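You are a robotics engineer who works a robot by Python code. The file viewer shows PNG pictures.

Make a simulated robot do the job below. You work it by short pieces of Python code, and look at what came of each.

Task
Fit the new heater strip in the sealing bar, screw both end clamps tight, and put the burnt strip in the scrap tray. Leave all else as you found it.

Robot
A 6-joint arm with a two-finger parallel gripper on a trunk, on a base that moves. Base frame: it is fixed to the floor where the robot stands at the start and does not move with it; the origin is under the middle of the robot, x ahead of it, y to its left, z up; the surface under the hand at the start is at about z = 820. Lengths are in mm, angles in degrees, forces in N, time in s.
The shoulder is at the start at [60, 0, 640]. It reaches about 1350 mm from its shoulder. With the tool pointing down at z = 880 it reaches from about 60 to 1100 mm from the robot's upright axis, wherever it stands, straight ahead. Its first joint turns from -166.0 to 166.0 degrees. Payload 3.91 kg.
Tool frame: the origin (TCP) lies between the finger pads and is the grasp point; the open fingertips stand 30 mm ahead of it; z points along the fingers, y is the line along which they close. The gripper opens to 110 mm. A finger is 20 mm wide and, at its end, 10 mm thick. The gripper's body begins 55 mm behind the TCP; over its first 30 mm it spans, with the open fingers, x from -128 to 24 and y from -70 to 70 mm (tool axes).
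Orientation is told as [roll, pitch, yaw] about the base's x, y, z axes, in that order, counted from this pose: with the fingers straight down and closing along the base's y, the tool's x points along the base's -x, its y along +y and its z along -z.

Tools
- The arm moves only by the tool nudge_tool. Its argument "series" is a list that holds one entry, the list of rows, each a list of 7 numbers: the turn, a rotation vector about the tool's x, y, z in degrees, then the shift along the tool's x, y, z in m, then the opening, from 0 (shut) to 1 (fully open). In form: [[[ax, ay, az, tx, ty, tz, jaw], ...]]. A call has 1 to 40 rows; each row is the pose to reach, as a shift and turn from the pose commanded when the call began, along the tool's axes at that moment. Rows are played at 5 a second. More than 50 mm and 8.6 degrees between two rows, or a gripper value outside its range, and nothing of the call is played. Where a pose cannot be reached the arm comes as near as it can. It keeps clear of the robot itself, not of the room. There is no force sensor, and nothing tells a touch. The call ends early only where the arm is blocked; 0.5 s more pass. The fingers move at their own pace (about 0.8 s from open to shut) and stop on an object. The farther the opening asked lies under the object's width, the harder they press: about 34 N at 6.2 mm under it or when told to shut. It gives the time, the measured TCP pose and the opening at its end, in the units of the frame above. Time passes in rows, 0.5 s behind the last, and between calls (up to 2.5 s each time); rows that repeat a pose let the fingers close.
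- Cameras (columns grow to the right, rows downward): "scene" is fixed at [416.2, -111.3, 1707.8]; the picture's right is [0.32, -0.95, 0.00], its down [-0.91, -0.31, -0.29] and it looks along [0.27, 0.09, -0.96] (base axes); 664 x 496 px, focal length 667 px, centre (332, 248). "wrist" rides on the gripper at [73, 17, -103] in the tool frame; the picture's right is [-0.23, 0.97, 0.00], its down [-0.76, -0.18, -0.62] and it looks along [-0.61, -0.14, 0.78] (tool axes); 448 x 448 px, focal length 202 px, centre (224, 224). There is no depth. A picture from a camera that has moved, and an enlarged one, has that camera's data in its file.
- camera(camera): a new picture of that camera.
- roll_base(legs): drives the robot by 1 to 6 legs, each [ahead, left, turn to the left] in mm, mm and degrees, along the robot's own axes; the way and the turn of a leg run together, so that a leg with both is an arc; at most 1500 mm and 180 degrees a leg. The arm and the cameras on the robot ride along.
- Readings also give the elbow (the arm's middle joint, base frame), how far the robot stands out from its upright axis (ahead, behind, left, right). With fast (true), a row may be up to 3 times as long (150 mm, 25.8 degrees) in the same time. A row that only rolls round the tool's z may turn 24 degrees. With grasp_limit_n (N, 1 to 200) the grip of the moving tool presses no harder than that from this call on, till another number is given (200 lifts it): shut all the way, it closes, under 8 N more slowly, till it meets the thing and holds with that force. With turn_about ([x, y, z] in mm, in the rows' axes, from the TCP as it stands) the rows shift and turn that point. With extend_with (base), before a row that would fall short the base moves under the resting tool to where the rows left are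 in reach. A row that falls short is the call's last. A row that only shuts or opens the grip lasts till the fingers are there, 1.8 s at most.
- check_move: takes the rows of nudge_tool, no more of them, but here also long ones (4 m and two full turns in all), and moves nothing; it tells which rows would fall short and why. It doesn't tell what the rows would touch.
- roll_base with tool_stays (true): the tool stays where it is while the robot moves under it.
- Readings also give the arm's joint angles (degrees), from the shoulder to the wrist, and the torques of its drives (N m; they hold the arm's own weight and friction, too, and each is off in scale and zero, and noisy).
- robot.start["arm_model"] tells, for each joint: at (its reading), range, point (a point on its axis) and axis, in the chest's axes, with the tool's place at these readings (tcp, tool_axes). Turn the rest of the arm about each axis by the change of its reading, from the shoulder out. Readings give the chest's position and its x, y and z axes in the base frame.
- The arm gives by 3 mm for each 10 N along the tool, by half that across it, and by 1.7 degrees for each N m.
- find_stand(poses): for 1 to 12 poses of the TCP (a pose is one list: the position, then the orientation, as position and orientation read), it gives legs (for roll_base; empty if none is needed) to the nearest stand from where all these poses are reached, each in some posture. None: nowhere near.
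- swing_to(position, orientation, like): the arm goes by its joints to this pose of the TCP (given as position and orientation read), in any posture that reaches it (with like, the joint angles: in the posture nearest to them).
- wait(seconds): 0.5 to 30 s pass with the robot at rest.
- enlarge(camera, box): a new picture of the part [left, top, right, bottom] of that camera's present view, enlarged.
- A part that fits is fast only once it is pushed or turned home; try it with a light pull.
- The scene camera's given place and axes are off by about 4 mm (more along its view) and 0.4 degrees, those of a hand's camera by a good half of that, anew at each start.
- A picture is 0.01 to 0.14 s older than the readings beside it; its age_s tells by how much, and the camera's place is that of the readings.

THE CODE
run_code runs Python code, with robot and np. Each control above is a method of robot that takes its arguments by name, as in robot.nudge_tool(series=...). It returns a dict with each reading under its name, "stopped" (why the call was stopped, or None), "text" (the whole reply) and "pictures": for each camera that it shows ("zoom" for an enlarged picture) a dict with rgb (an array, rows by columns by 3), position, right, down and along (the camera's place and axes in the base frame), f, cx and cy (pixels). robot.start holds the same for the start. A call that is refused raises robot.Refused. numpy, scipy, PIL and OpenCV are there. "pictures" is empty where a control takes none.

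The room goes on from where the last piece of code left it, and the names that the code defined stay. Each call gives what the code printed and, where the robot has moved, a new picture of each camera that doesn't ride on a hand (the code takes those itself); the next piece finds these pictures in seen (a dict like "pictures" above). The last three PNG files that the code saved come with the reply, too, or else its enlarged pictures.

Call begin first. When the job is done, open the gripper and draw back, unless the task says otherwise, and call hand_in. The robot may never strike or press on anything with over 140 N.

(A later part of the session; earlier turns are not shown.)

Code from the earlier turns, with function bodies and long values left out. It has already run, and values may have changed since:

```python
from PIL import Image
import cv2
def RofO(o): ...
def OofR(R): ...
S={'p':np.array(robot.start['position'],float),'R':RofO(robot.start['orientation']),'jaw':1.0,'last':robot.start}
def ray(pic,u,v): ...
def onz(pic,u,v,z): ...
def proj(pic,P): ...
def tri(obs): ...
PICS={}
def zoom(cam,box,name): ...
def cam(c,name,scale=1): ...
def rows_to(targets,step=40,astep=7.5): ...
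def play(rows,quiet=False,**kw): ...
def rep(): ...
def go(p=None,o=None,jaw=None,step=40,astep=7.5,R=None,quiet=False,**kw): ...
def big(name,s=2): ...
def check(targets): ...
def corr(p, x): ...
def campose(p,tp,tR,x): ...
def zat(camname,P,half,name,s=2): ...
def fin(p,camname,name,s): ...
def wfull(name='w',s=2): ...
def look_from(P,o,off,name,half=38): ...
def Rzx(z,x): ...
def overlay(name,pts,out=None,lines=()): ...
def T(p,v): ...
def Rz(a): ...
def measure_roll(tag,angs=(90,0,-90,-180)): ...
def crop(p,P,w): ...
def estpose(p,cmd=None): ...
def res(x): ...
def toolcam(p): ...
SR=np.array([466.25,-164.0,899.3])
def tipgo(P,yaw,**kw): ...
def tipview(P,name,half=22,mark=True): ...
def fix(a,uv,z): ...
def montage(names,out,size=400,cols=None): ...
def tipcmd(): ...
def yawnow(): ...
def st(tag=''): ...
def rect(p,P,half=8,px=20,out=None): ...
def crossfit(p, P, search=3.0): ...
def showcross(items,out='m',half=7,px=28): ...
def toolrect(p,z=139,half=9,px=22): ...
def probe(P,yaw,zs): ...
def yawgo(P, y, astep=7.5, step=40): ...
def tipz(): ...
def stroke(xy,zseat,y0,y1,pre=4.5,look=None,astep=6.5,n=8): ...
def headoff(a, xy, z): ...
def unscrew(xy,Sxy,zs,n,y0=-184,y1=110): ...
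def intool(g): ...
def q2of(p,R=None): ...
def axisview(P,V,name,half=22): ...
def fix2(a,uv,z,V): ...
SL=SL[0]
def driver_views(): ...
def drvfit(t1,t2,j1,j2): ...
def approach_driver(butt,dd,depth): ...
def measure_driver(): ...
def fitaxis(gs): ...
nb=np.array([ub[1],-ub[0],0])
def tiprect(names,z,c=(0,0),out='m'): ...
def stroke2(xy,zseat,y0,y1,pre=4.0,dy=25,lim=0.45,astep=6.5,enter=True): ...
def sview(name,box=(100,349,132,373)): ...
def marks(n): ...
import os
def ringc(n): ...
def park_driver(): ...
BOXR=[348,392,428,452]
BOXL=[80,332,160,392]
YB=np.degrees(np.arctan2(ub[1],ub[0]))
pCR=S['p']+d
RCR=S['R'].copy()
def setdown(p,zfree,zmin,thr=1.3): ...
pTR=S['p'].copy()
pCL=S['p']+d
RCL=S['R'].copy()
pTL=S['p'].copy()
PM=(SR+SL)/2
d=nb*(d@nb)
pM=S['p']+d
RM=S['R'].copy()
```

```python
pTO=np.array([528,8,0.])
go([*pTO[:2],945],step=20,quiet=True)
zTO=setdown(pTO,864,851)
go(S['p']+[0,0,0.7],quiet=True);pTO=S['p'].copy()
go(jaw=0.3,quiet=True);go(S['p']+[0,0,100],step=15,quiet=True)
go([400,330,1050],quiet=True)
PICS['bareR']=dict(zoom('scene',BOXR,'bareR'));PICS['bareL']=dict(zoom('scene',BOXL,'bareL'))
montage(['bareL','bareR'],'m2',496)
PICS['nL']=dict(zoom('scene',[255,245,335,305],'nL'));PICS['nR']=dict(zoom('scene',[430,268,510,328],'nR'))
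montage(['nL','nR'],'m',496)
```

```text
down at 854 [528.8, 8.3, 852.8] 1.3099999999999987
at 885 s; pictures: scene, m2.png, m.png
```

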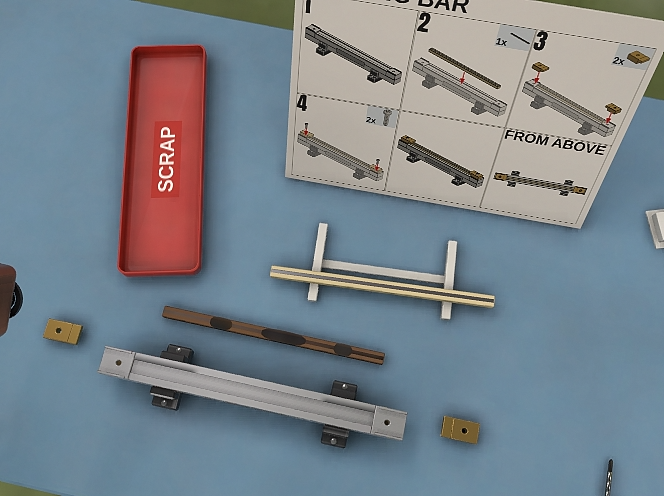

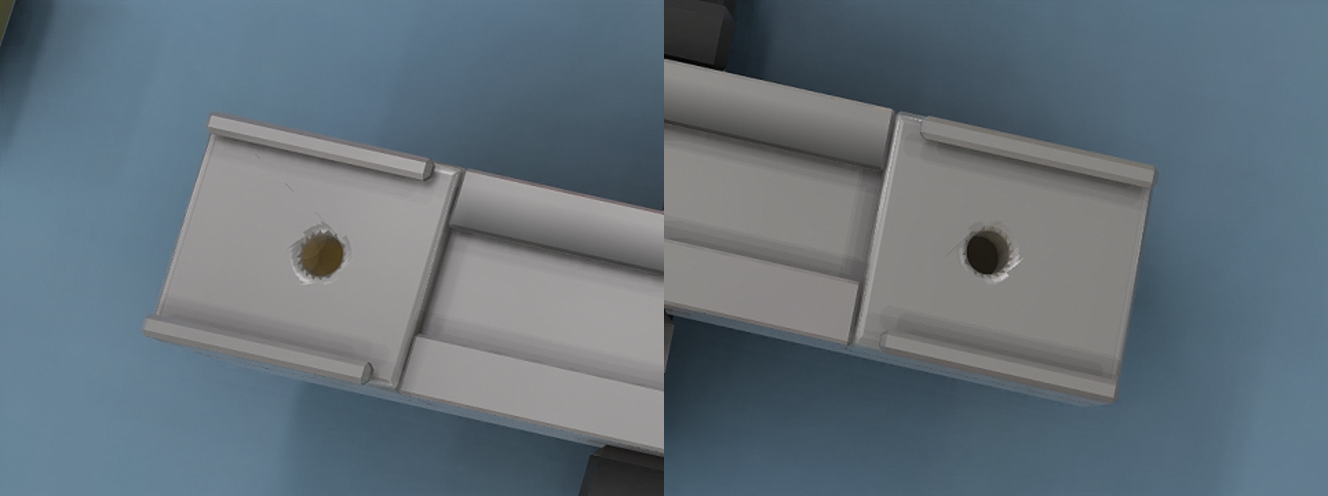

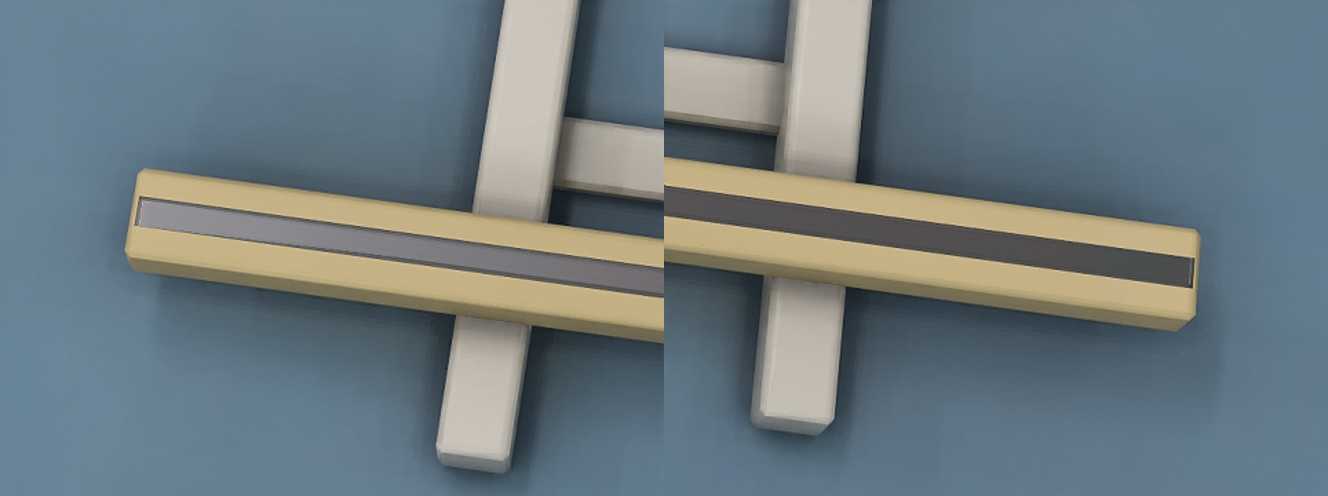

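```python
NL=onz(PICS['nL'],136,211,845);NR=onz(PICS['nR'],1194-664,272,845);print(NL,NR,np.linalg.norm(NL-NR))
go([520,60,1000],[0,0,-80],jaw=0.7,quiet=True)
look_from(NL,[0,0,-80],[15,5,90],'n1',30)
look_from(NR,[0,0,-80],[15,5,90],'n2',30)
look_from(NR,[0,0,-80],[85,5,90],'n3',30)
montage(['n1','n2','n3'],'m',448)
```

```text
[607.51  39.63 845.  ] [ 663.31 -252.89  845.  ] 297.79128104877685
t 889.0 pos [604.7, 23.9, 934.0] ori [-0.2, 0.2, -79.9] w 76.7 err [-0.49 -0.09 -1.  ] aerr [0.16 0.23 0.1 ] q [-2.5, -4.3, 0.0, 108.9, 0.2, 75.4, 82.4]
t 891.7 pos [663.1, -266.7, 933.5] ori [-0.2, 0.2, -79.9] w 76.7 err [ 2.11  1.83 -1.5 ] aerr [0.16 0.23 0.1 ] q [24.0, 6.5, 0.0, 96.9, 0.1, 76.7, 55.9]
t 892.7 pos [673.3, -335.7, 933.0] ori [-0.2, 0.3, -79.9] w 76.7 err [ 0.15  1.77 -2.  ] aerr [0.26 0.25 0.1 ] q [28.8, 10.3, 0.0, 92.1, 0.1, 77.6, 51.1]
at 893 s; pictures: scene, m.png
```

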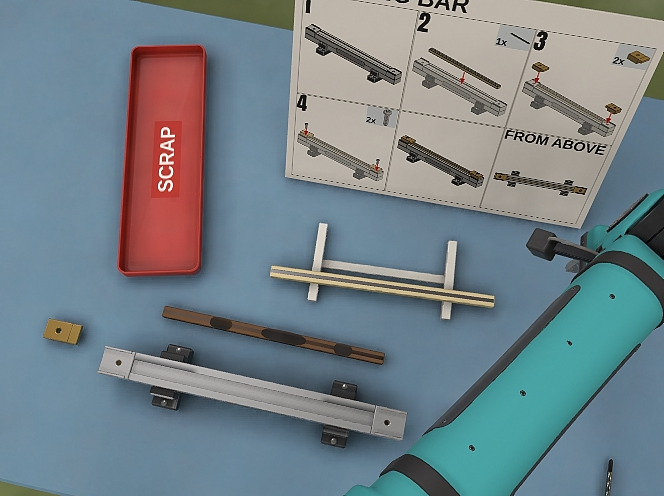

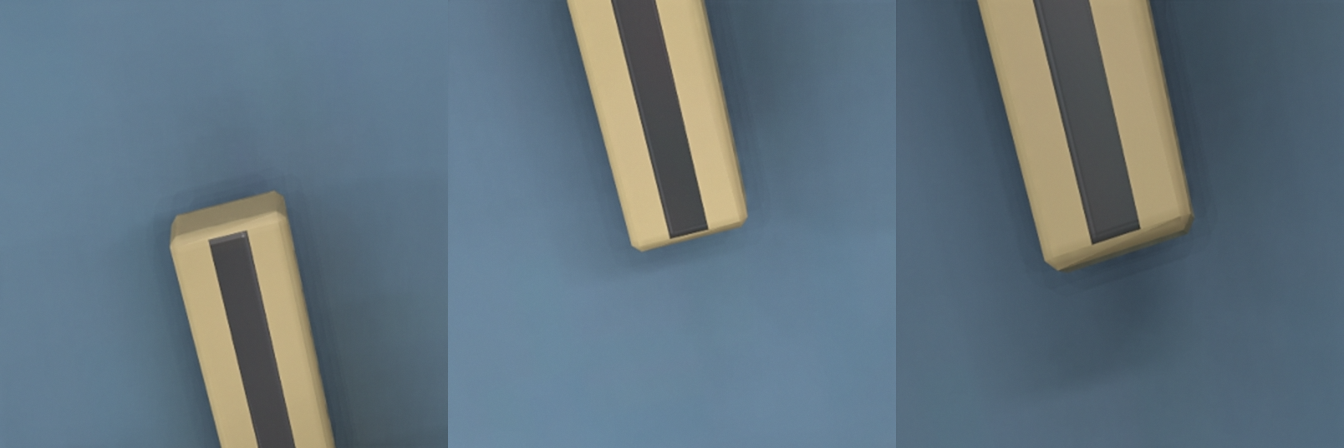

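```python
e=tri([(PICS['n2'],(688-448)*2,233*2),(PICS['n3'],(1116-896)*2,236*2)]);print(e)
print(tri([(PICS['n2'],(688-448)*2,233*2),(PICS['n3'],(1116-896)*2,236*2),(PICS['nR'],1193-664,272)]))
print(tri([(PICS['n1'],228*2,235*2),(PICS['nL'],137,211)]))
for z in(842,843,844,845):
    a_=onz(PICS['n1'],456,470,z);b_=(onz(PICS['n2'],480,466,z)+onz(PICS['n3'],440,472,z))/2
    print(z,a_,b_,np.linalg.norm(a_-b_),onz(PICS['nL'],137,211,z),onz(PICS['nR'],529,272,z))
# old strip ends and channel ends in the scene camera
oL=onz(PICS['oldL'],427,277,888.6);oR=onz(PICS['oldR'],864-664,221,888.6);print('old',oL,oR,np.linalg.norm(oL-oR))
cL=onz(PICS['bareL'],432,281,879.3);cR=onz(PICS['bareR'],873-664,225,879.3);print('chan',cL,cR,np.linalg.norm(cL-cR))
hL=onz(PICS['bareL'],320,254,879.3);hR=onz(PICS['bareR'],991-664,254,879.3);print('holes',hL,hR,np.linalg.norm(hL-hR),(hL+hR)/2)
print('chan width',np.linalg.norm(onz(PICS['bareL'],560,248,879.3)-onz(PICS['bareL'],535,359,879.3)))
```

```text
(array([ 662.9 , -253.49,  843.2 ]), [array([-11.3,   2.7]), array([14.4, -4.1])])
(array([ 663.1 , -253.14,  844.56]), [array([-8.4,  3.9]), array([ 15.7, -15.1]), array([1.6, 1.9])])
(array([607.21,  39.32, 846.13]), [array([1.7, 0.8]), array([-0.6,  0.2])])
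842 [607.06  38.08 842.  ] [ 662.83 -253.65  842.  ] 297.00704239308646 [608.23  40.   842.  ] [ 664.12 -253.23  842.  ]
843 [607.07  38.39 843.  ] [ 662.88 -253.51  843.  ] 297.1848071799326 [608.01  39.82 843.  ] [ 663.83 -253.07  843.  ]
844 [607.08  38.7  844.  ] [ 662.93 -253.37  844.  ] 297.3625720896018 [607.78  39.65 844.  ] [ 663.55 -252.9   844.  ]
845 [607.09  39.02 845.  ] [ 662.99 -253.23  845.  ] 297.5403371218741 [607.56  39.47 845.  ] [ 663.26 -252.74  845.  ]
old [430.74 151.63 888.6 ] [ 465.3  -144.91  888.6 ] 298.55034035303106
chan [430.6  153.67 879.3 ] [ 465.74 -146.7   879.3 ] 302.4274275115604
holes [428.89 171.11 879.3 ] [ 467.38 -164.2   879.3 ] 337.50575562763146 [448.13   3.46 879.3 ]
chan width 16.534254266822163
at 893 s; pictures: none, as the robot has not moved
```

```python
NC=np.array([635.1,-107.0,845.]);YN=100.83-180
go([*(NC-[1.0,1.2,0])[:2],930],[0,0,YN],jaw=0.32,quiet=True)
go([*(NC-[1.0,1.2,0])[:2],882],step=10)
a=axisview(NC,[0,0,30],'a',48)
```

```text
t 896.8 pos [635.9, -107.1, 879.8] ori [-0.3, 0.2, -79.2] w 35.0 err [ 1.8  1.1 -2.2] aerr [ 0.14  0.33 -0.03] q [10.6, 0.7, 0.0, 109.4, 0.1, 70.0, 68.6]
tip [ 635.35 -107.03  850.01] hit px [341.74 345.56]
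at 897 s; pictures: scene, a.png
```

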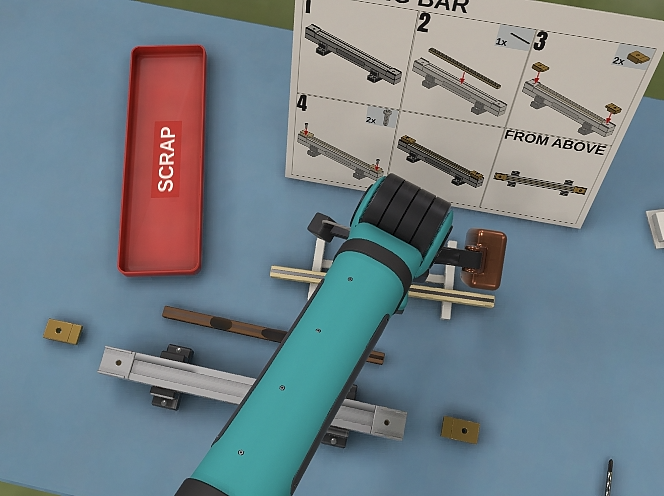

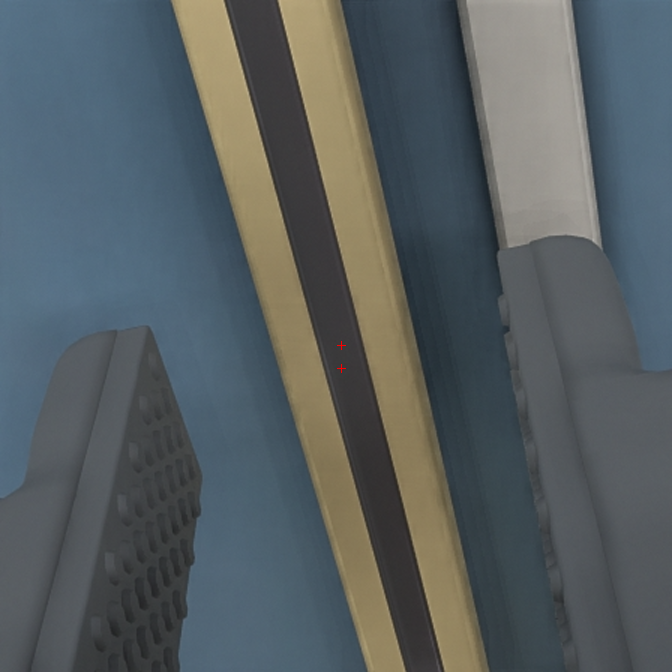

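```python
pN=S['p'].copy();pN[2]=869.6
go(pN,step=4);print(S['last']['joint torques'])
go(jaw=0,grasp_limit_n=20)
wfull('e0',1)
go(pN+[0,0,8],step=2,quiet=True);go([*pN[:2],945],step=15,quiet=True)
go([*pM[:2],945],R=RM,step=20,astep=3,quiet=True)
go(pM+[0,0,10],step=6)
def ends(tag):
    PICS[tag+'R']=dict(zoom('scene',BOXR,tag+'R'));PICS[tag+'L']=dict(zoom('scene',BOXL,tag+'L'))
    montage([tag+'L',tag+'R'],'m2',496)
ends('h')
wfull('e1',1);montage(['e0','e1'],'m',448)
```

```text
t 898.1 pos [635.3, -106.9, 868.2] ori [-0.3, 0.2, -79.2] w 35.0 err [ 1.2  1.3 -1.4] aerr [ 0.14  0.33 -0.03] q [10.6, 1.0, 0.0, 110.4, 0.1, 68.8, 68.6]
[0.89, -26.27, -0.09, -19.99, -0.16, -0.13, 0.21]
t 899.8 pos [635.1, -106.9, 868.6] ori [-0.2, 0.3, -79.3] w 14.7 err [ 1.   1.3 -1. ] aerr [ 0.26  0.25 -0.13] q [10.7, 0.9, 0.0, 110.5, 0.3, 68.6, 68.4]
t 906.7 pos [447.6, 3.5, 920.7] ori [-0.1, 0.0, -83.4] w 14.7 err [ 0.72  1.89 -1.1 ] aerr [-0.01  0.1  -0.02] q [-0.6, -19.6, 0.0, 123.5, -0.1, 76.2, 83.9]
at 907 s; pictures: scene, m2.png, m.png
```

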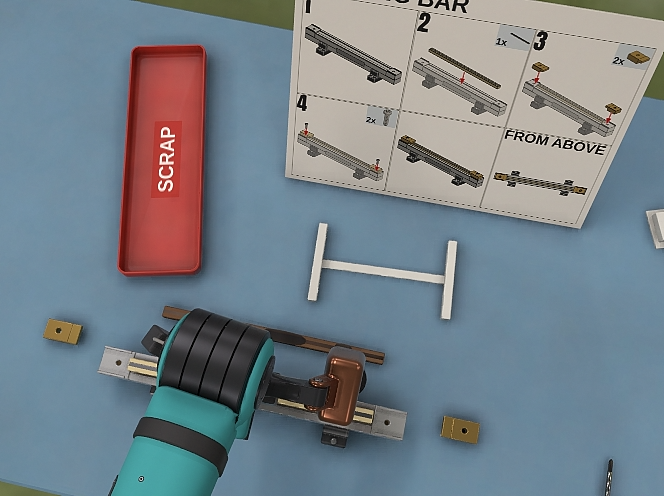

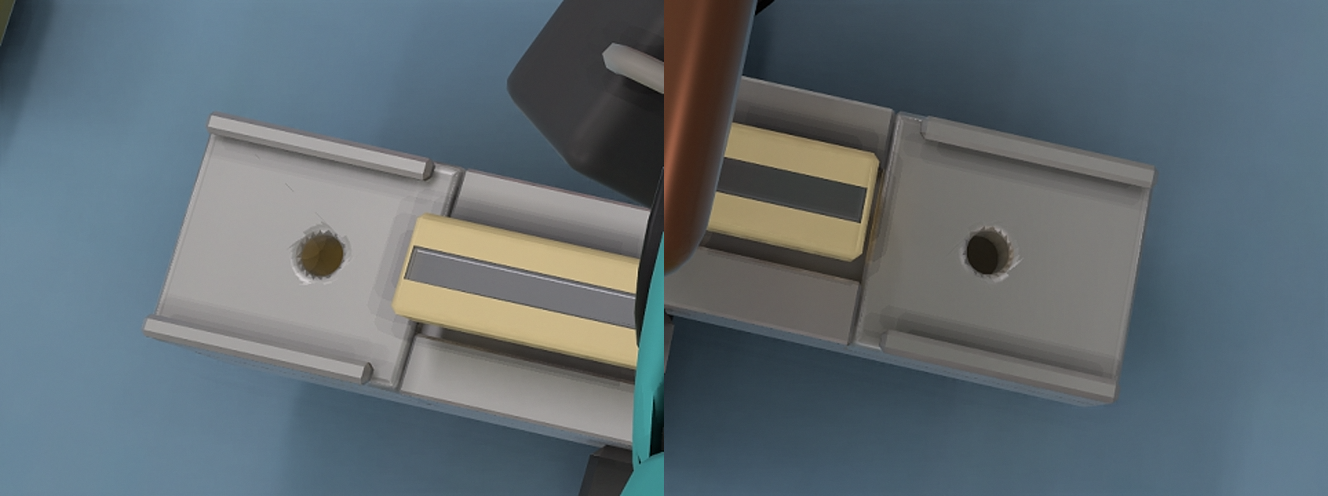

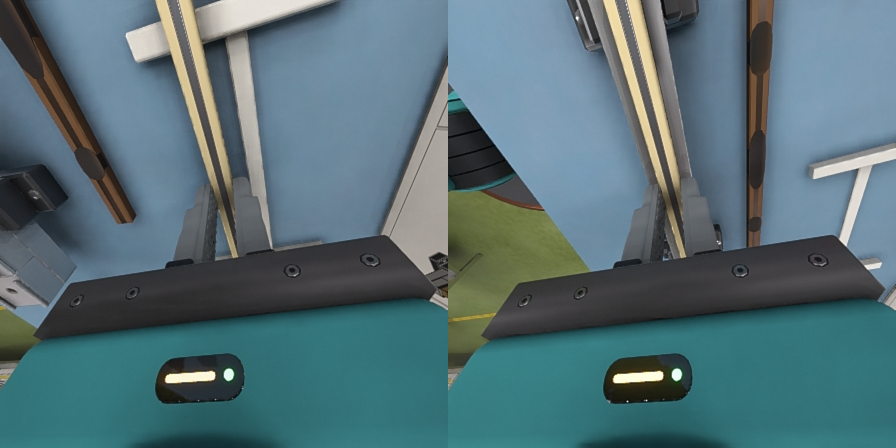

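```python
cC=(cL+cR)/2;uc=(cL-cR)/np.linalg.norm(cL-cR);nc=np.array([uc[1],-uc[0],0])
def rel(P): return np.array([(P-cC)@uc,(P-cC)@nc])
print('old',rel(oL),rel(oR),'holes',rel(hL),rel(hR))
for z in(896.5,897.7,899):
    print(z,rel(onz(PICS['hL'],409,263,z)),rel(onz(PICS['hR'],201,205,z)))
```

```text
old [149.17  -0.1 ] [-149.38   -0.23] holes [168.73   0.32] [-168.78   -0.41]
896.5 [149.84   0.86] [-148.71    1.54]
897.7 [149.45   0.79] [-148.66    1.47]
899 [149.04   0.72] [-148.6    1.4]
at 907 s; pictures: none, as the robot has not moved
```

```python
go(S['p']-0.4*uc-1.15*nc+[0,0,-4.5],R=Rz(-0.13)@S['R'],step=2);print(S['last']['joint torques'])
ends('h')
def bandend(p,guess,side):
    # centre of the band's end: grey blob on the yellow strip
    im=p['rgb'].astype(float);grey=(im[...,0]-im[...,2])<18
    u,v=guess;sub=grey[v-40:v+40,u-45:u+45].astype(np.uint8)
    n,lab=cv2.connectedComponents(sub);l=lab[40+(5 if side>0 else -5),45+25*side];ys,xs=np.nonzero(lab==l)
    dv=np.array([0.981,0.196])*side;nv=np.array([-0.196,0.981]);pts=np.c_[xs+u-45+.5,ys+v-40+.5]
    s_=pts@dv;m=s_<s_.min()+22;t=(np.percentile(pts[m]@nv,2)+np.percentile(pts[m]@nv,98))/2
    return dv*(np.percentile(s_[m],3))+nv*t
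bl,br=bandend(PICS['hL'],(418,272),1),bandend(PICS['hR'],(200,215),-1);print(bl,br)
for z in(892.3,893.3): print(z,rel(onz(PICS['hL'],*bl,z)),rel(onz(PICS['hR'],*br,z)))
```

```text
t 907.7 pos [447.9, 3.8, 917.0] ori [-0.1, 0.0, -83.4] w 14.7 err [ 2.11  2.72 -0.3 ] aerr [-0.01  0.1   0.11] q [-0.7, -19.6, 0.0, 123.9, 0.0, 75.6, 84.0]
[1.18, -5.26, 0.19, -21.11, -0.22, -0.12, 0.24]
[415.72 268.19] [193.84 208.7 ]
892.3 [150.     0.58] [-148.01    1.06]
893.3 [149.68   0.52] [-147.96    1.  ]
at 908 s; pictures: scene, m2.png
```

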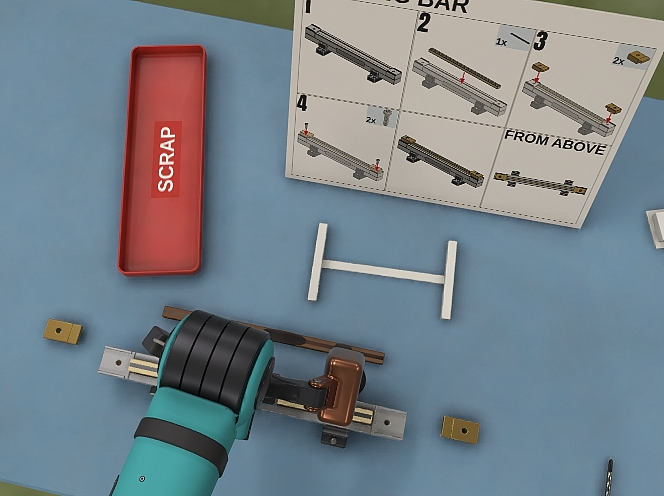

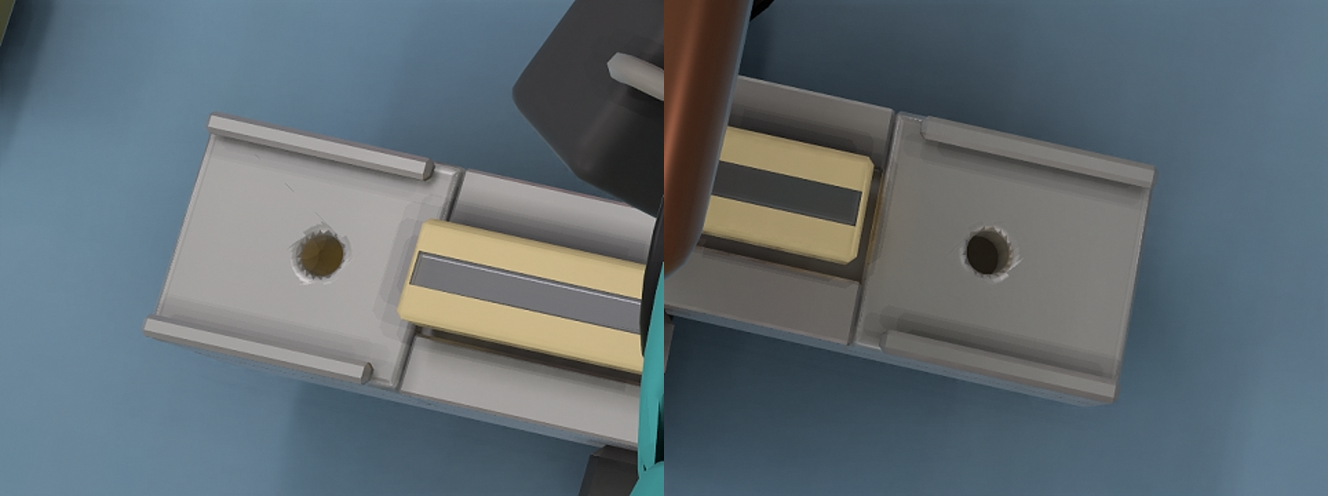

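```python
def stripoff(z):
    ends('h');bl,br=bandend(PICS['hL'],(420,272),1),bandend(PICS['hR'],(198,215),-1)
    l,r_=rel(onz(PICS['hL'],*bl,z)),rel(onz(PICS['hR'],*br,z));print(bl,br,l,r_);return l,r_
go(S['p']-0.9*uc-0.85*nc,R=Rz(-0.09)@S['R'],step=2)
l,r_=stripoff(893.3)
for it in range(3):
    al=(l[0]+r_[0])/2;ac=(l[1]+r_[1])/2
    if abs(al)<0.3 and abs(ac)<0.3: break
    go(S['p']-0.8*al*uc-0.8*ac*nc,step=2,quiet=True);l,r_=stripoff(893.3)
```

```text
t 908.7 pos [446.4, 3.5, 915.9] ori [-0.2, 0.1, -83.8] w 14.7 err [ 1.35  3.41 -1.4 ] aerr [ 0.08  0.21 -0.2 ] q [-0.6, -19.7, 0.0, 124.0, 0.0, 75.7, 84.3]
[421.97 268.72] [195.79 227.2 ] [148.76   0.64] [-148.73   -1.46]
[422.38 268.92] [196.15 227.18] [148.69   0.63] [-148.78   -1.44]
[431.2  269.89] [204.93 228.33] [147.39   0.76] [-150.04   -1.34]
[425.01 266.55] [197.08 224.55] [148.42   1.04] [-148.84   -1.06]
at 910 s; pictures: scene, m2.png
```

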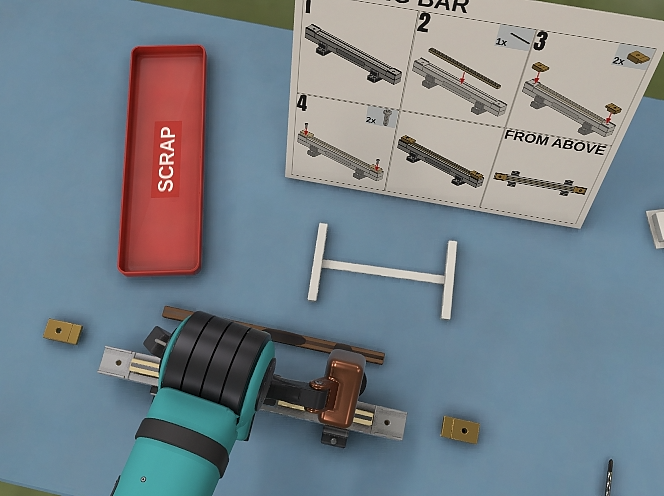

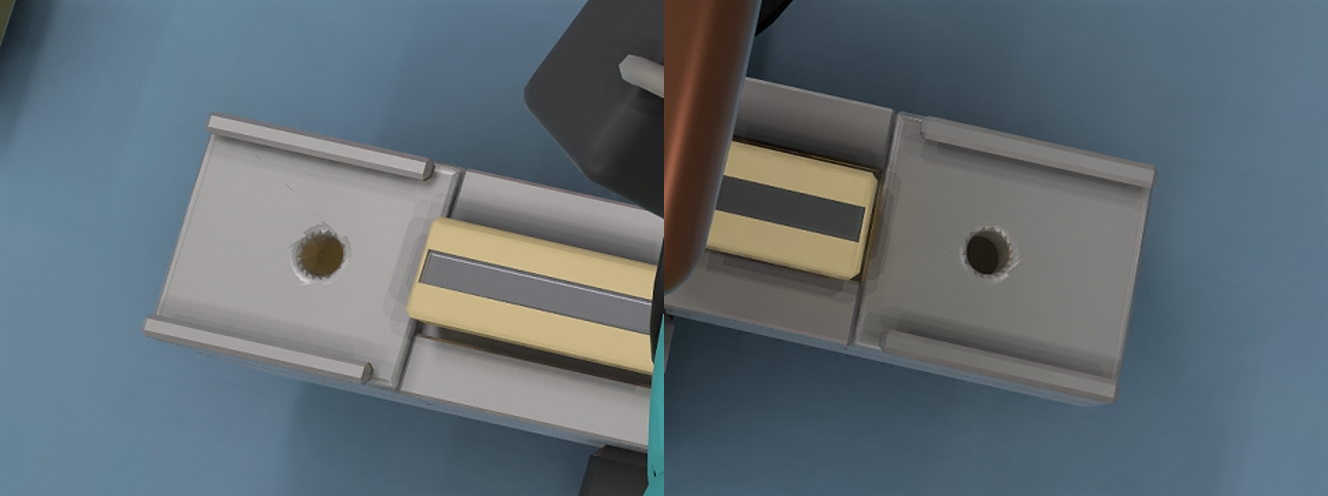

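```python
go(None,R=Rz(0.2)@S['R'],quiet=True);l,r_=stripoff(893.3)
p0=S['p'].copy();b0=S['last']['joint torques'][3]
for dz_ in(1.5,3,4.5,6):
    go(p0-[0,0,dz_],step=1,quiet=True);print(dz_,S['last']['position'],round(S['last']['joint torques'][3]-b0,2))
    l,r_=stripoff(max(893.3-dz_,888.6))
    if S['last']['joint torques'][3]-b0>2: break
```

```text
[422.67 269.49] [200.1  210.46] [148.62   0.56] [-148.89    0.95]
1.5 [448.1, 3.8, 915.4] 0.58
[424.44 272.64] [198.56 212.14] [148.71   0.25] [-148.79    0.76]
3 [446.7, 3.4, 913.7] 0.57
[432.83 275.72] [201.93 217.32] [147.85   0.17] [-149.47    0.24]
4.5 [447.4, 2.6, 912.8] 1.71
[433.49 276.45] [201.95 218.23] [148.2    0.17] [-149.57    0.2 ]
6 [447.1, 3.1, 912.7] 3.33
[429.79 276.91] [198.34 218.61] [148.77  -0.  ] [-149.08    0.05]
at 914 s; pictures: scene, m2.png
```

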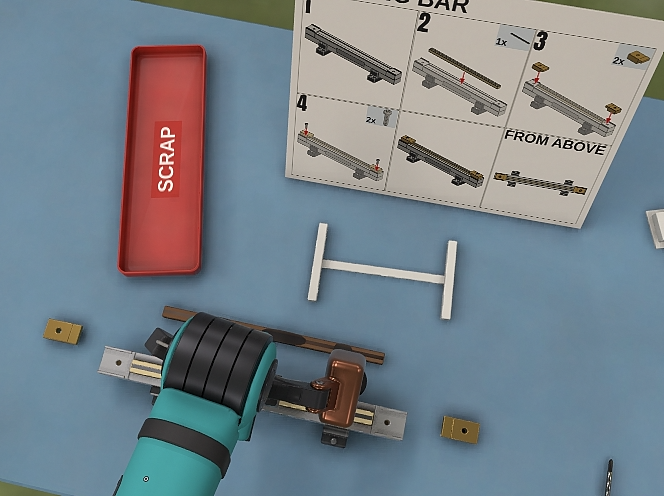

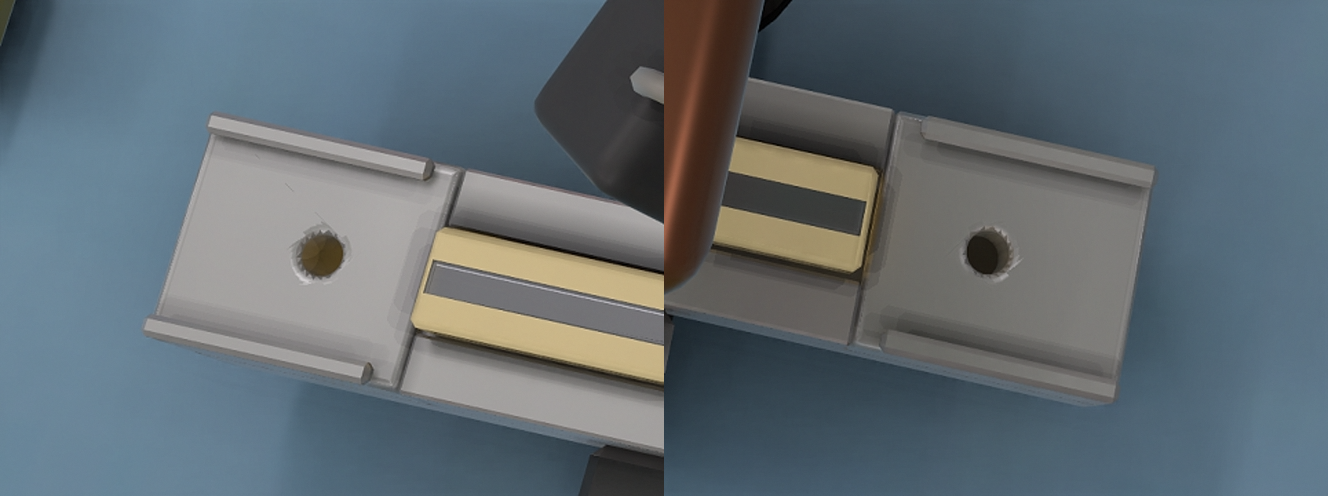

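```python
go(S['p']+[0,0,1.5],quiet=True)
for j in(0.17,0.3): go(jaw=j,quiet=True)
go(S['p']+[0,0,60],step=10,quiet=True)
go([430,0,1000],[0,0,7],jaw=0.7,quiet=True)
look_from([430,150,884],[0,-50,7],[15,5,85],'e0',34)
go(S['p']+[0,0,20],quiet=True)
look_from([464,-146,884],[0,-50,7],[15,5,85],'e1',34)
for n in('e0','e1'): PICS[n+'r']=dict(PICS[n],rgb=PICS[n]['rgb'][::-1,::-1].copy())
os.remove('e0.png');os.remove('e1.png')
montage(['e0r','e1r'],'m',600)
l,r_=stripoff(888.6)
```

```text
t 922.4 pos [376.4, 138.9, 951.3] ori [0.1, -49.8, 6.8] w 76.6 err [0.85 0.62 1.17] aerr [ 0.04  0.21 -0.12] q [-36.8, -40.1, 0.0, 139.0, -35.2, 41.1, 48.4]
t 927.0 pos [409.2, -155.8, 949.4] ori [0.2, -49.7, 6.8] w 76.6 err [-0.35  1.92 -0.73] aerr [ 0.09  0.31 -0.05] q [42.3, -32.7, 0.0, 136.0, 48.3, 50.8, -72.2]
[429.94 277.04] [245.05 208.84] [148.75  -0.01] [-155.4    2.8]
at 927 s; pictures: scene, m.png, m2.png
```

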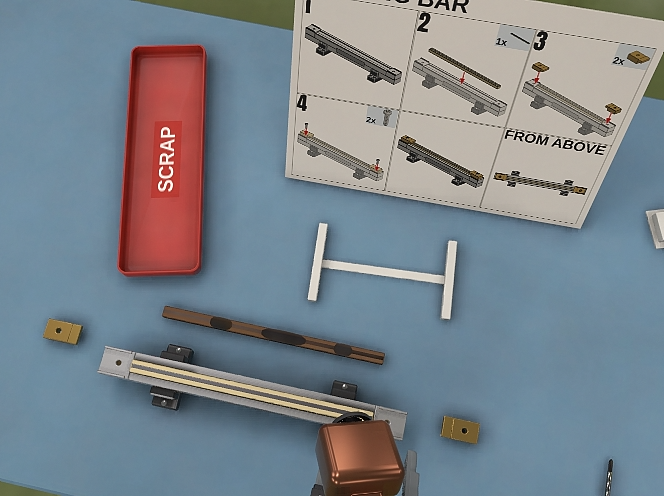

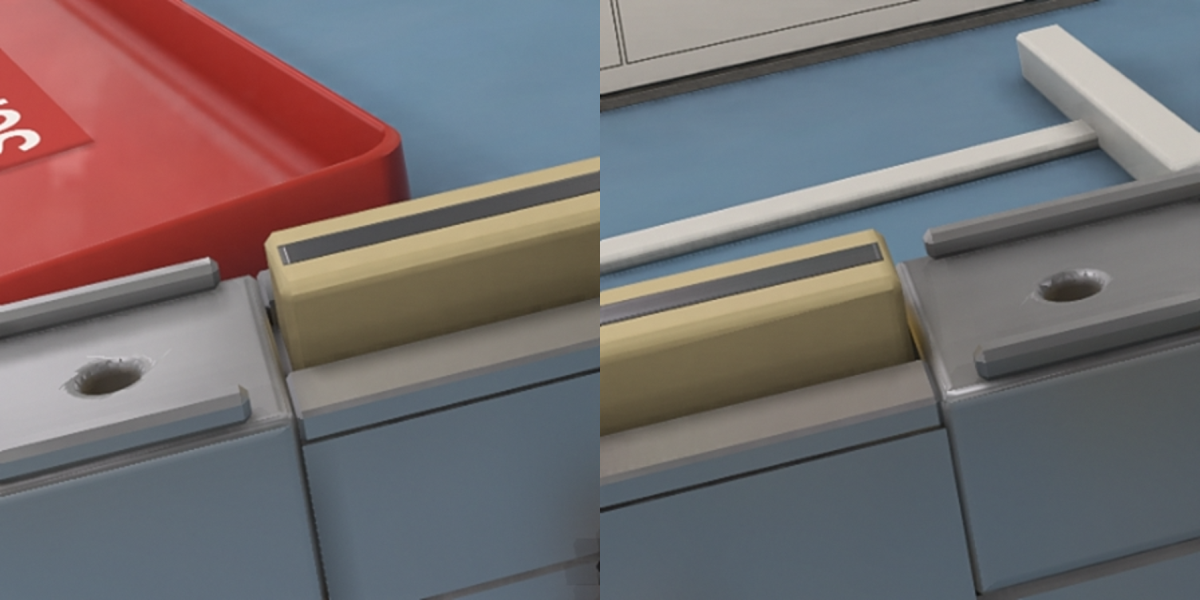

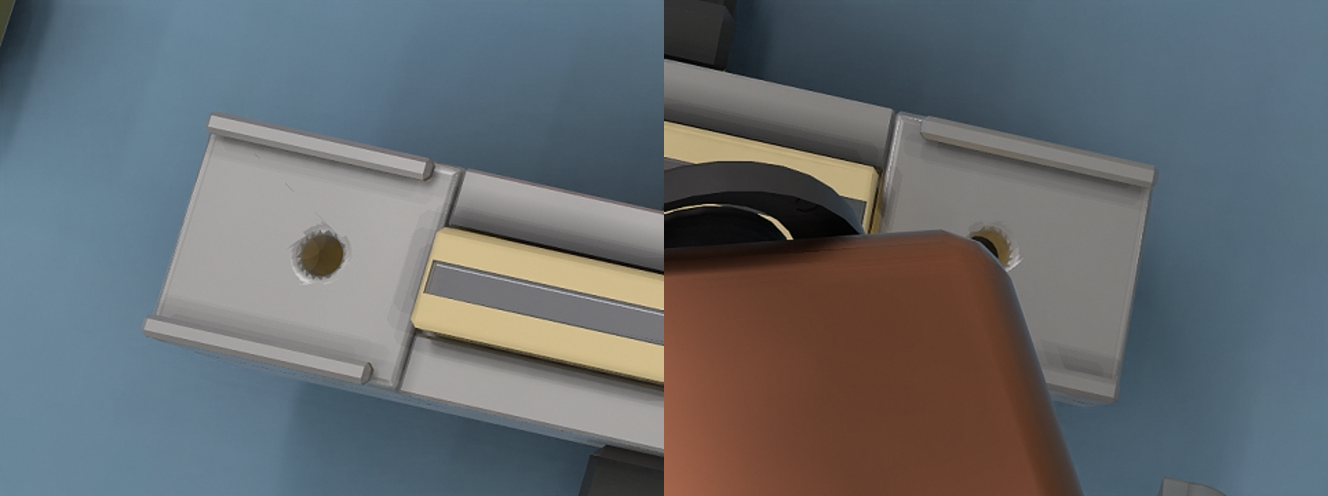

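```python
go(S['p']+[10,0,40],quiet=True)
go(pTR+[0,0,110],R=RCR,jaw=0.4,quiet=True)
go(pTR+[0,0,15],step=15,quiet=True)
go(pTR,step=5,quiet=True)
go(jaw=0,grasp_limit_n=15)
zat('wrist',S['p']+[1,1,-28],50,'e0',1)
go(pTR+[0,0,10],step=4,quiet=True);go([*pTR[:2],945],step=20,quiet=True)
go([*pCR[:2],945],step=25,quiet=True)
go(pCR+[0,0,12],step=8,quiet=True);go(pCR+[0,0,5.5],step=3)
zat('wrist',np.r_[SR[:2],888],50,'e1',1)
def cmpseat(ref,cur,z_top,z_seat):
    # both pictures laid out in the tool frame: clamp top plane and seat plane
    ims=[]
    for n,dz_ in((ref,0),(cur,z_seat)):
        q=toolcam(PICS[n])
        top=rect(q,[0,0,z_top],24,9)[:,::-1];seat=rect(q,[12,0,z_top+16+dz_],24,9)[:,::-1]
        ims.append(np.hstack([top,seat]))
    im=np.clip(np.vstack(ims)*1.3,0,255).astype(np.uint8).copy()
    for x in range(0,864,45): im[::4,x]=(255,0,0)
    for y in list(range(0,432,45))+list(range(432,864,45)): im[y,::4]=(255,0,0)
    Image.fromarray(im).save('m.png')
os.remove('e0.png');os.remove('e1.png')
cmpseat('gripR','e1',19.8,5.5)
```

```text
t 936.1 pos [491.5, -262.4, 853.5] ori [0.2, 0.0, 96.5] w 25.9 err [ 1.5  2.6 -2.2] aerr [-0.02  0.2  -0.12] q [31.4, -6.2, 0.0, 119.4, -0.1, 66.7, -127.9]
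t 942.4 pos [467.6, -163.9, 919.3] ori [0.2, 0.0, 96.5] w 25.9 err [ 2.89  2.34 -2.  ] aerr [-0.02  0.2  -0.12] q [22.0, -14.4, 0.0, 119.7, -0.1, 74.8, -118.5]
at 942 s; pictures: scene, m.png
```

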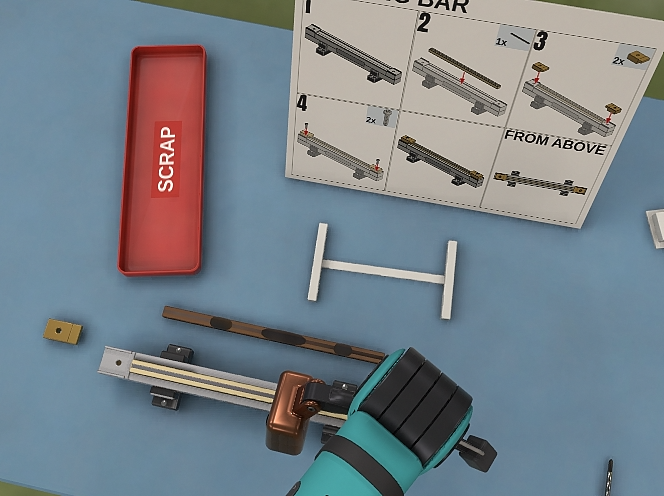

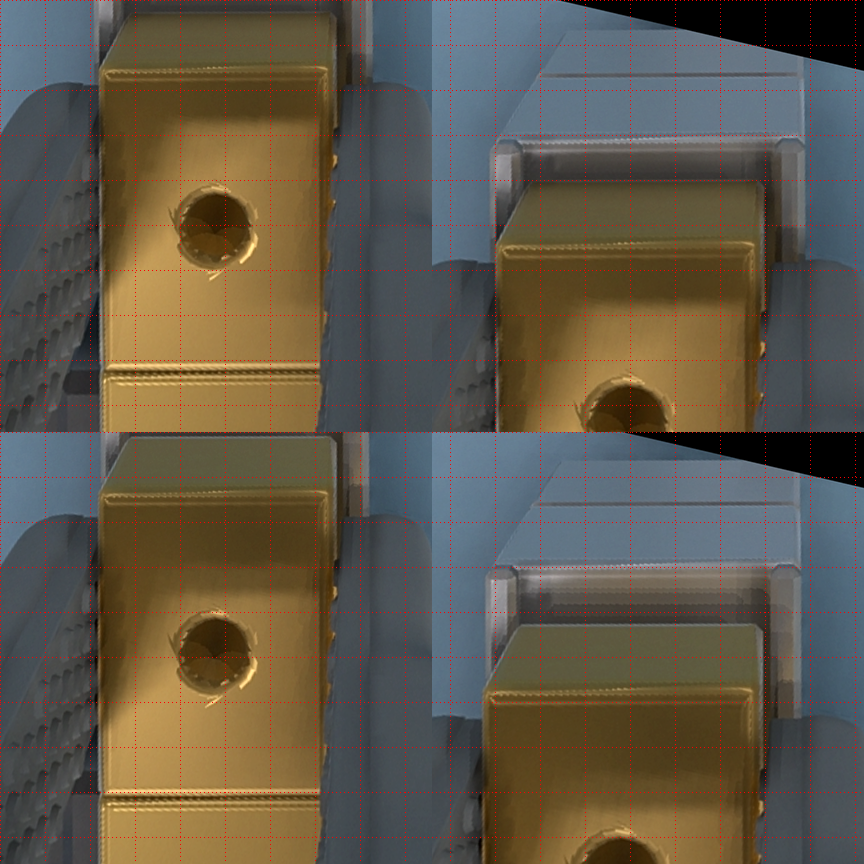

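```python
p0=S['p']-0.35*S['R'][:,1]
z=setdown(p0,pCR[2]+4,pCR[2]-3,thr=1.5)
zat('wrist',np.r_[SR[:2],888],50,'e1',1);os.remove('e1.png');cmpseat('gripR','e1',19.8,0)
go(S['p']+[0,0,0.8],quiet=True)
for j in(0.27,0.4): go(jaw=j,quiet=True)
go(S['p']+[0,0,70],step=10,quiet=True)
go([440,100,1000],[0,0,7],quiet=True)
go(pTL+[0,0,110],R=RCL,quiet=True)
PICS['curR']=dict(zoom('scene',BOXR,'curR'));montage(['refR','curR'],'m2',496)
```

```text
down at 912.8 [466.0, -163.5, 914.4] 3.1999999999999993
at 957 s; pictures: scene, m.png, m2.png
```

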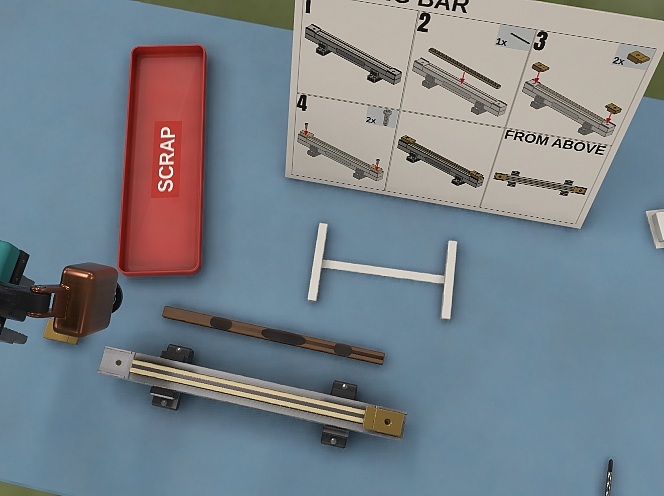

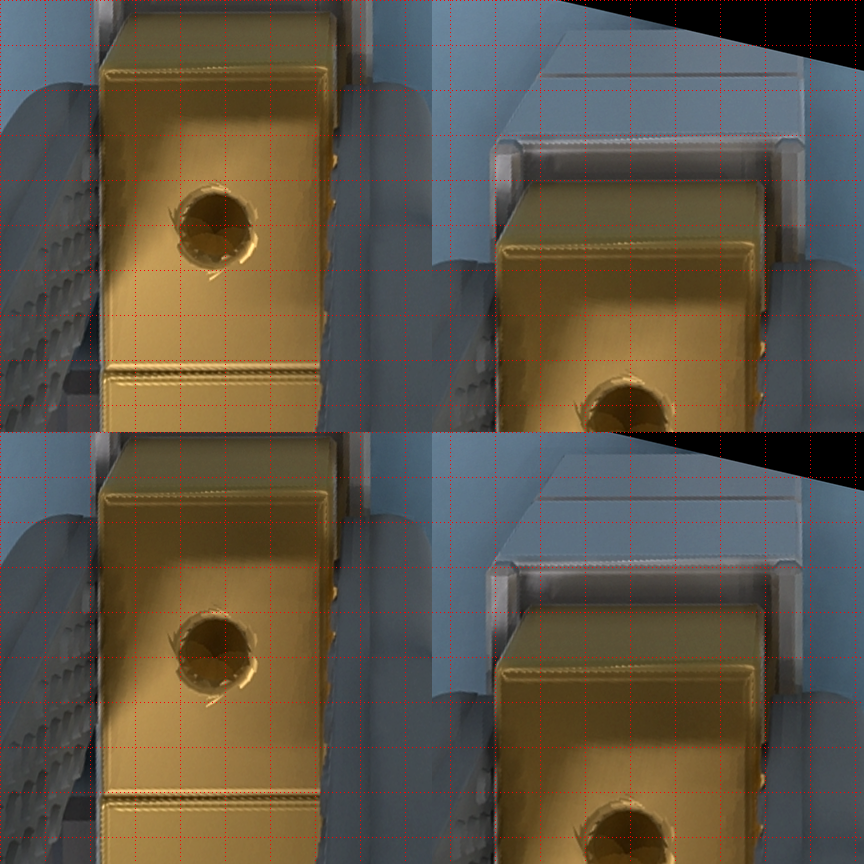

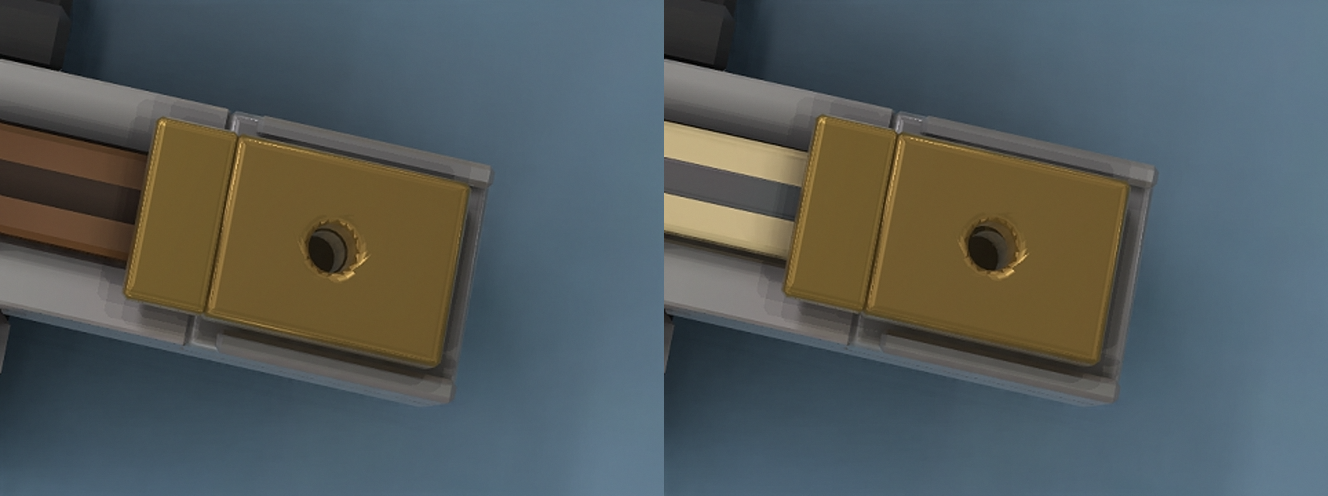

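```python
go(pTL+[0,0,15],step=15,quiet=True)
go(pTL,step=5,quiet=True)
go(jaw=0,grasp_limit_n=15)
go(pTL+[0,0,10],step=4,quiet=True);go([*pTL[:2],945],step=20,quiet=True)
go([*pCL[:2],945],step=25,quiet=True)
go(pCL+[0,0,12],step=8,quiet=True);go(pCL+[0,0,5.0],step=3)
zat('wrist',np.r_[SL[:2],888],50,'e1',1);os.remove('e1.png')
cmpseat('gripL','e1',19.8,5.0)
```

```text
t 961.6 pos [441.1, 277.0, 852.3] ori [-0.1, -0.2, -83.5] w 26.1 err [ 1.1  2.  -2.4] aerr [-0.21  0.08 -0.12] q [-36.1, -9.5, 0.0, 122.6, -0.2, 67.0, 119.7]
t 967.7 pos [429.4, 170.4, 919.2] ori [0.0, -0.2, -83.5] w 26.1 err [ 3.3   1.27 -1.3 ] aerr [-0.2  -0.02 -0.12] q [-25.1, -17.7, 0.0, 122.3, -0.2, 75.4, 108.6]
at 968 s; pictures: scene, m.png
```

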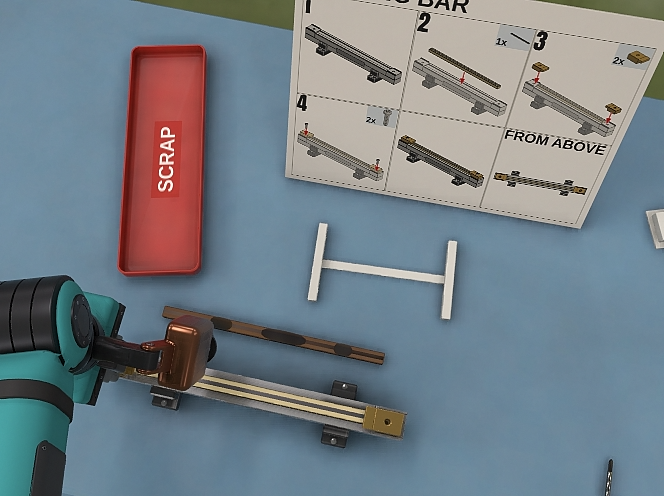

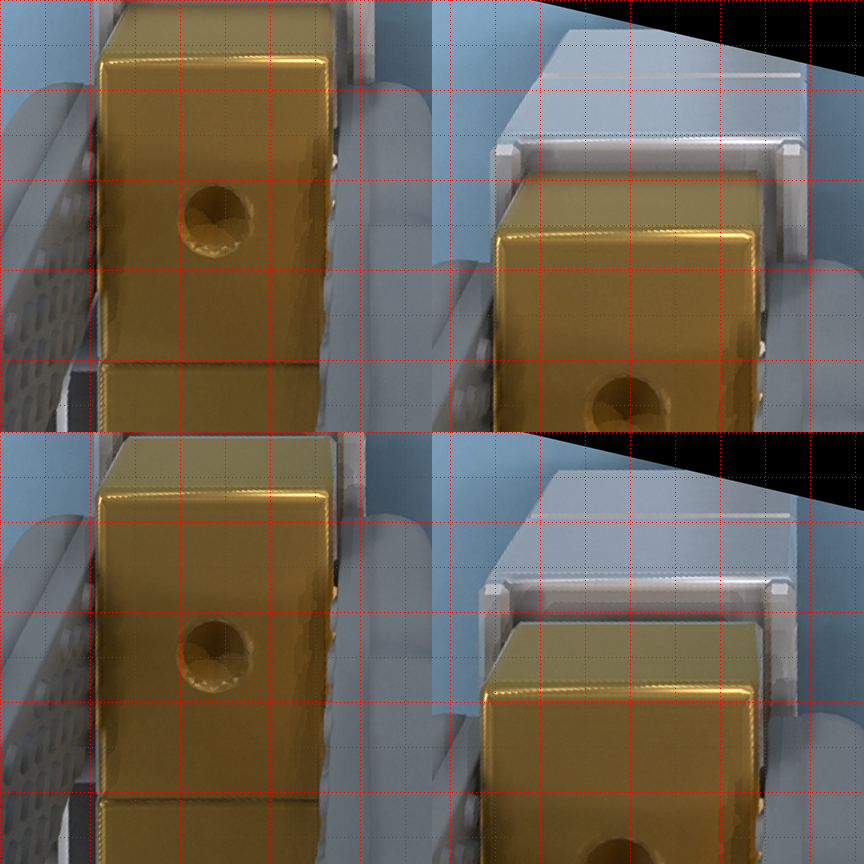

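```python
print('threads',rel(hL),rel(hR))
print('refL',rel(onz(PICS['refL'],289,243,895.3)),'refR',rel(onz(PICS['refR'],334,249,895.3)),'curR',rel(onz(PICS['curR'],993-664,248,895.3)))
print('orig screws',rel(onz(PICS['sL'],215,214,899.2)),rel(onz(PICS['cr_s'],472,314,899.2)))
go(S['p']-0.6*S['R'][:,0]-1.05*S['R'][:,1]+[0,0,-1.0],step=2)
zat('wrist',np.r_[SL[:2],888],50,'e1',1);os.remove('e1.png')
cmpseat('gripL','e1',19.8,4.0)
```

```text
threads [168.73   0.32] [-168.78   -0.41]
refL [168.26   0.02] refR [-168.5    -0.38] curR [-167.77   -0.4 ]
orig screws [168.23   0.15] [-168.13   -0.4 ]
t 968.3 pos [427.9, 170.7, 918.2] ori [0.0, -0.2, -83.5] w 26.1 err [ 2.78  2.29 -1.3 ] aerr [-0.2  -0.02 -0.12] q [-24.9, -17.8, 0.0, 122.5, -0.2, 75.4, 108.4]
at 968 s; pictures: scene, m.png
```

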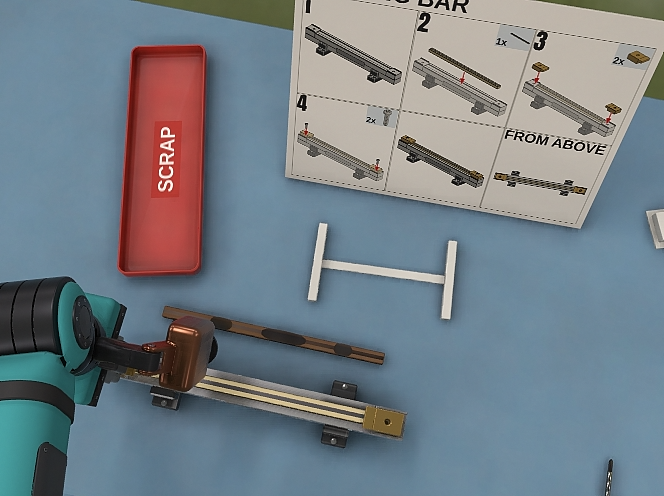

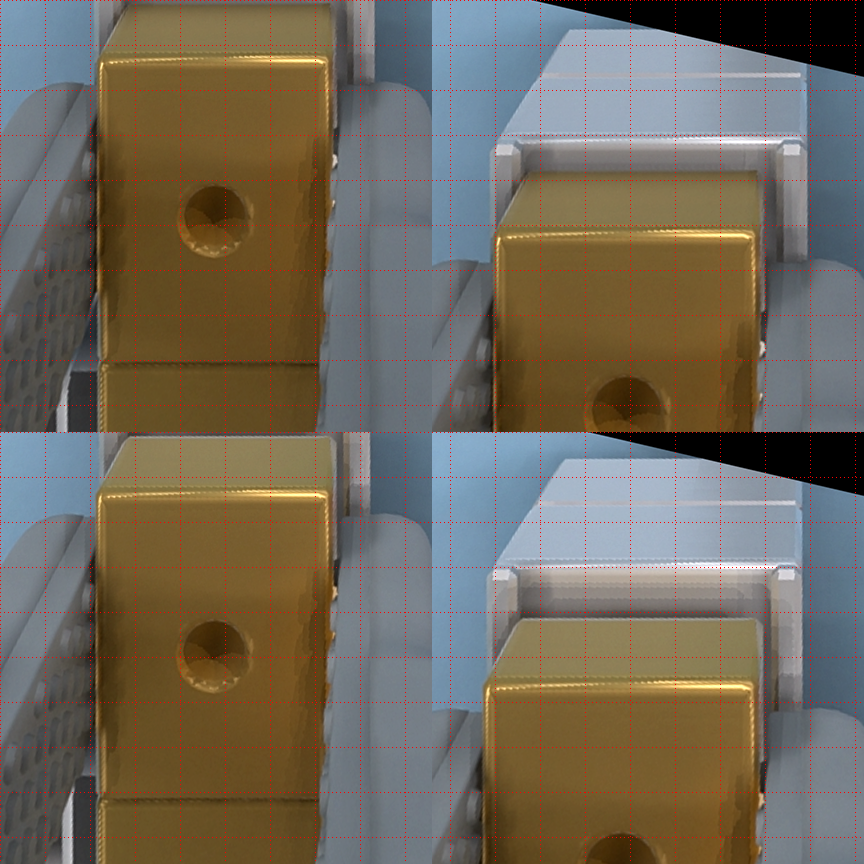

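```python
p0=S['p']+0.7*S['R'][:,0]-0.3*S['R'][:,1]
z=setdown(p0,pCL[2]+3,pCL[2]-3,thr=1.5)
go(S['p']+[0,0,0.8],quiet=True)
for j in(0.27,0.4): go(jaw=j,quiet=True)
go(S['p']+[0,0,70],step=10,quiet=True)
go([400,330,1050],quiet=True)
PICS['curL']=dict(zoom('scene',BOXL,'curL'));montage(['refL','curL'],'m2',496)
```

```text
down at 912.5 [426.7, 169.7, 913.1] 1.3099999999999987
at 977 s; pictures: scene, m2.png
```

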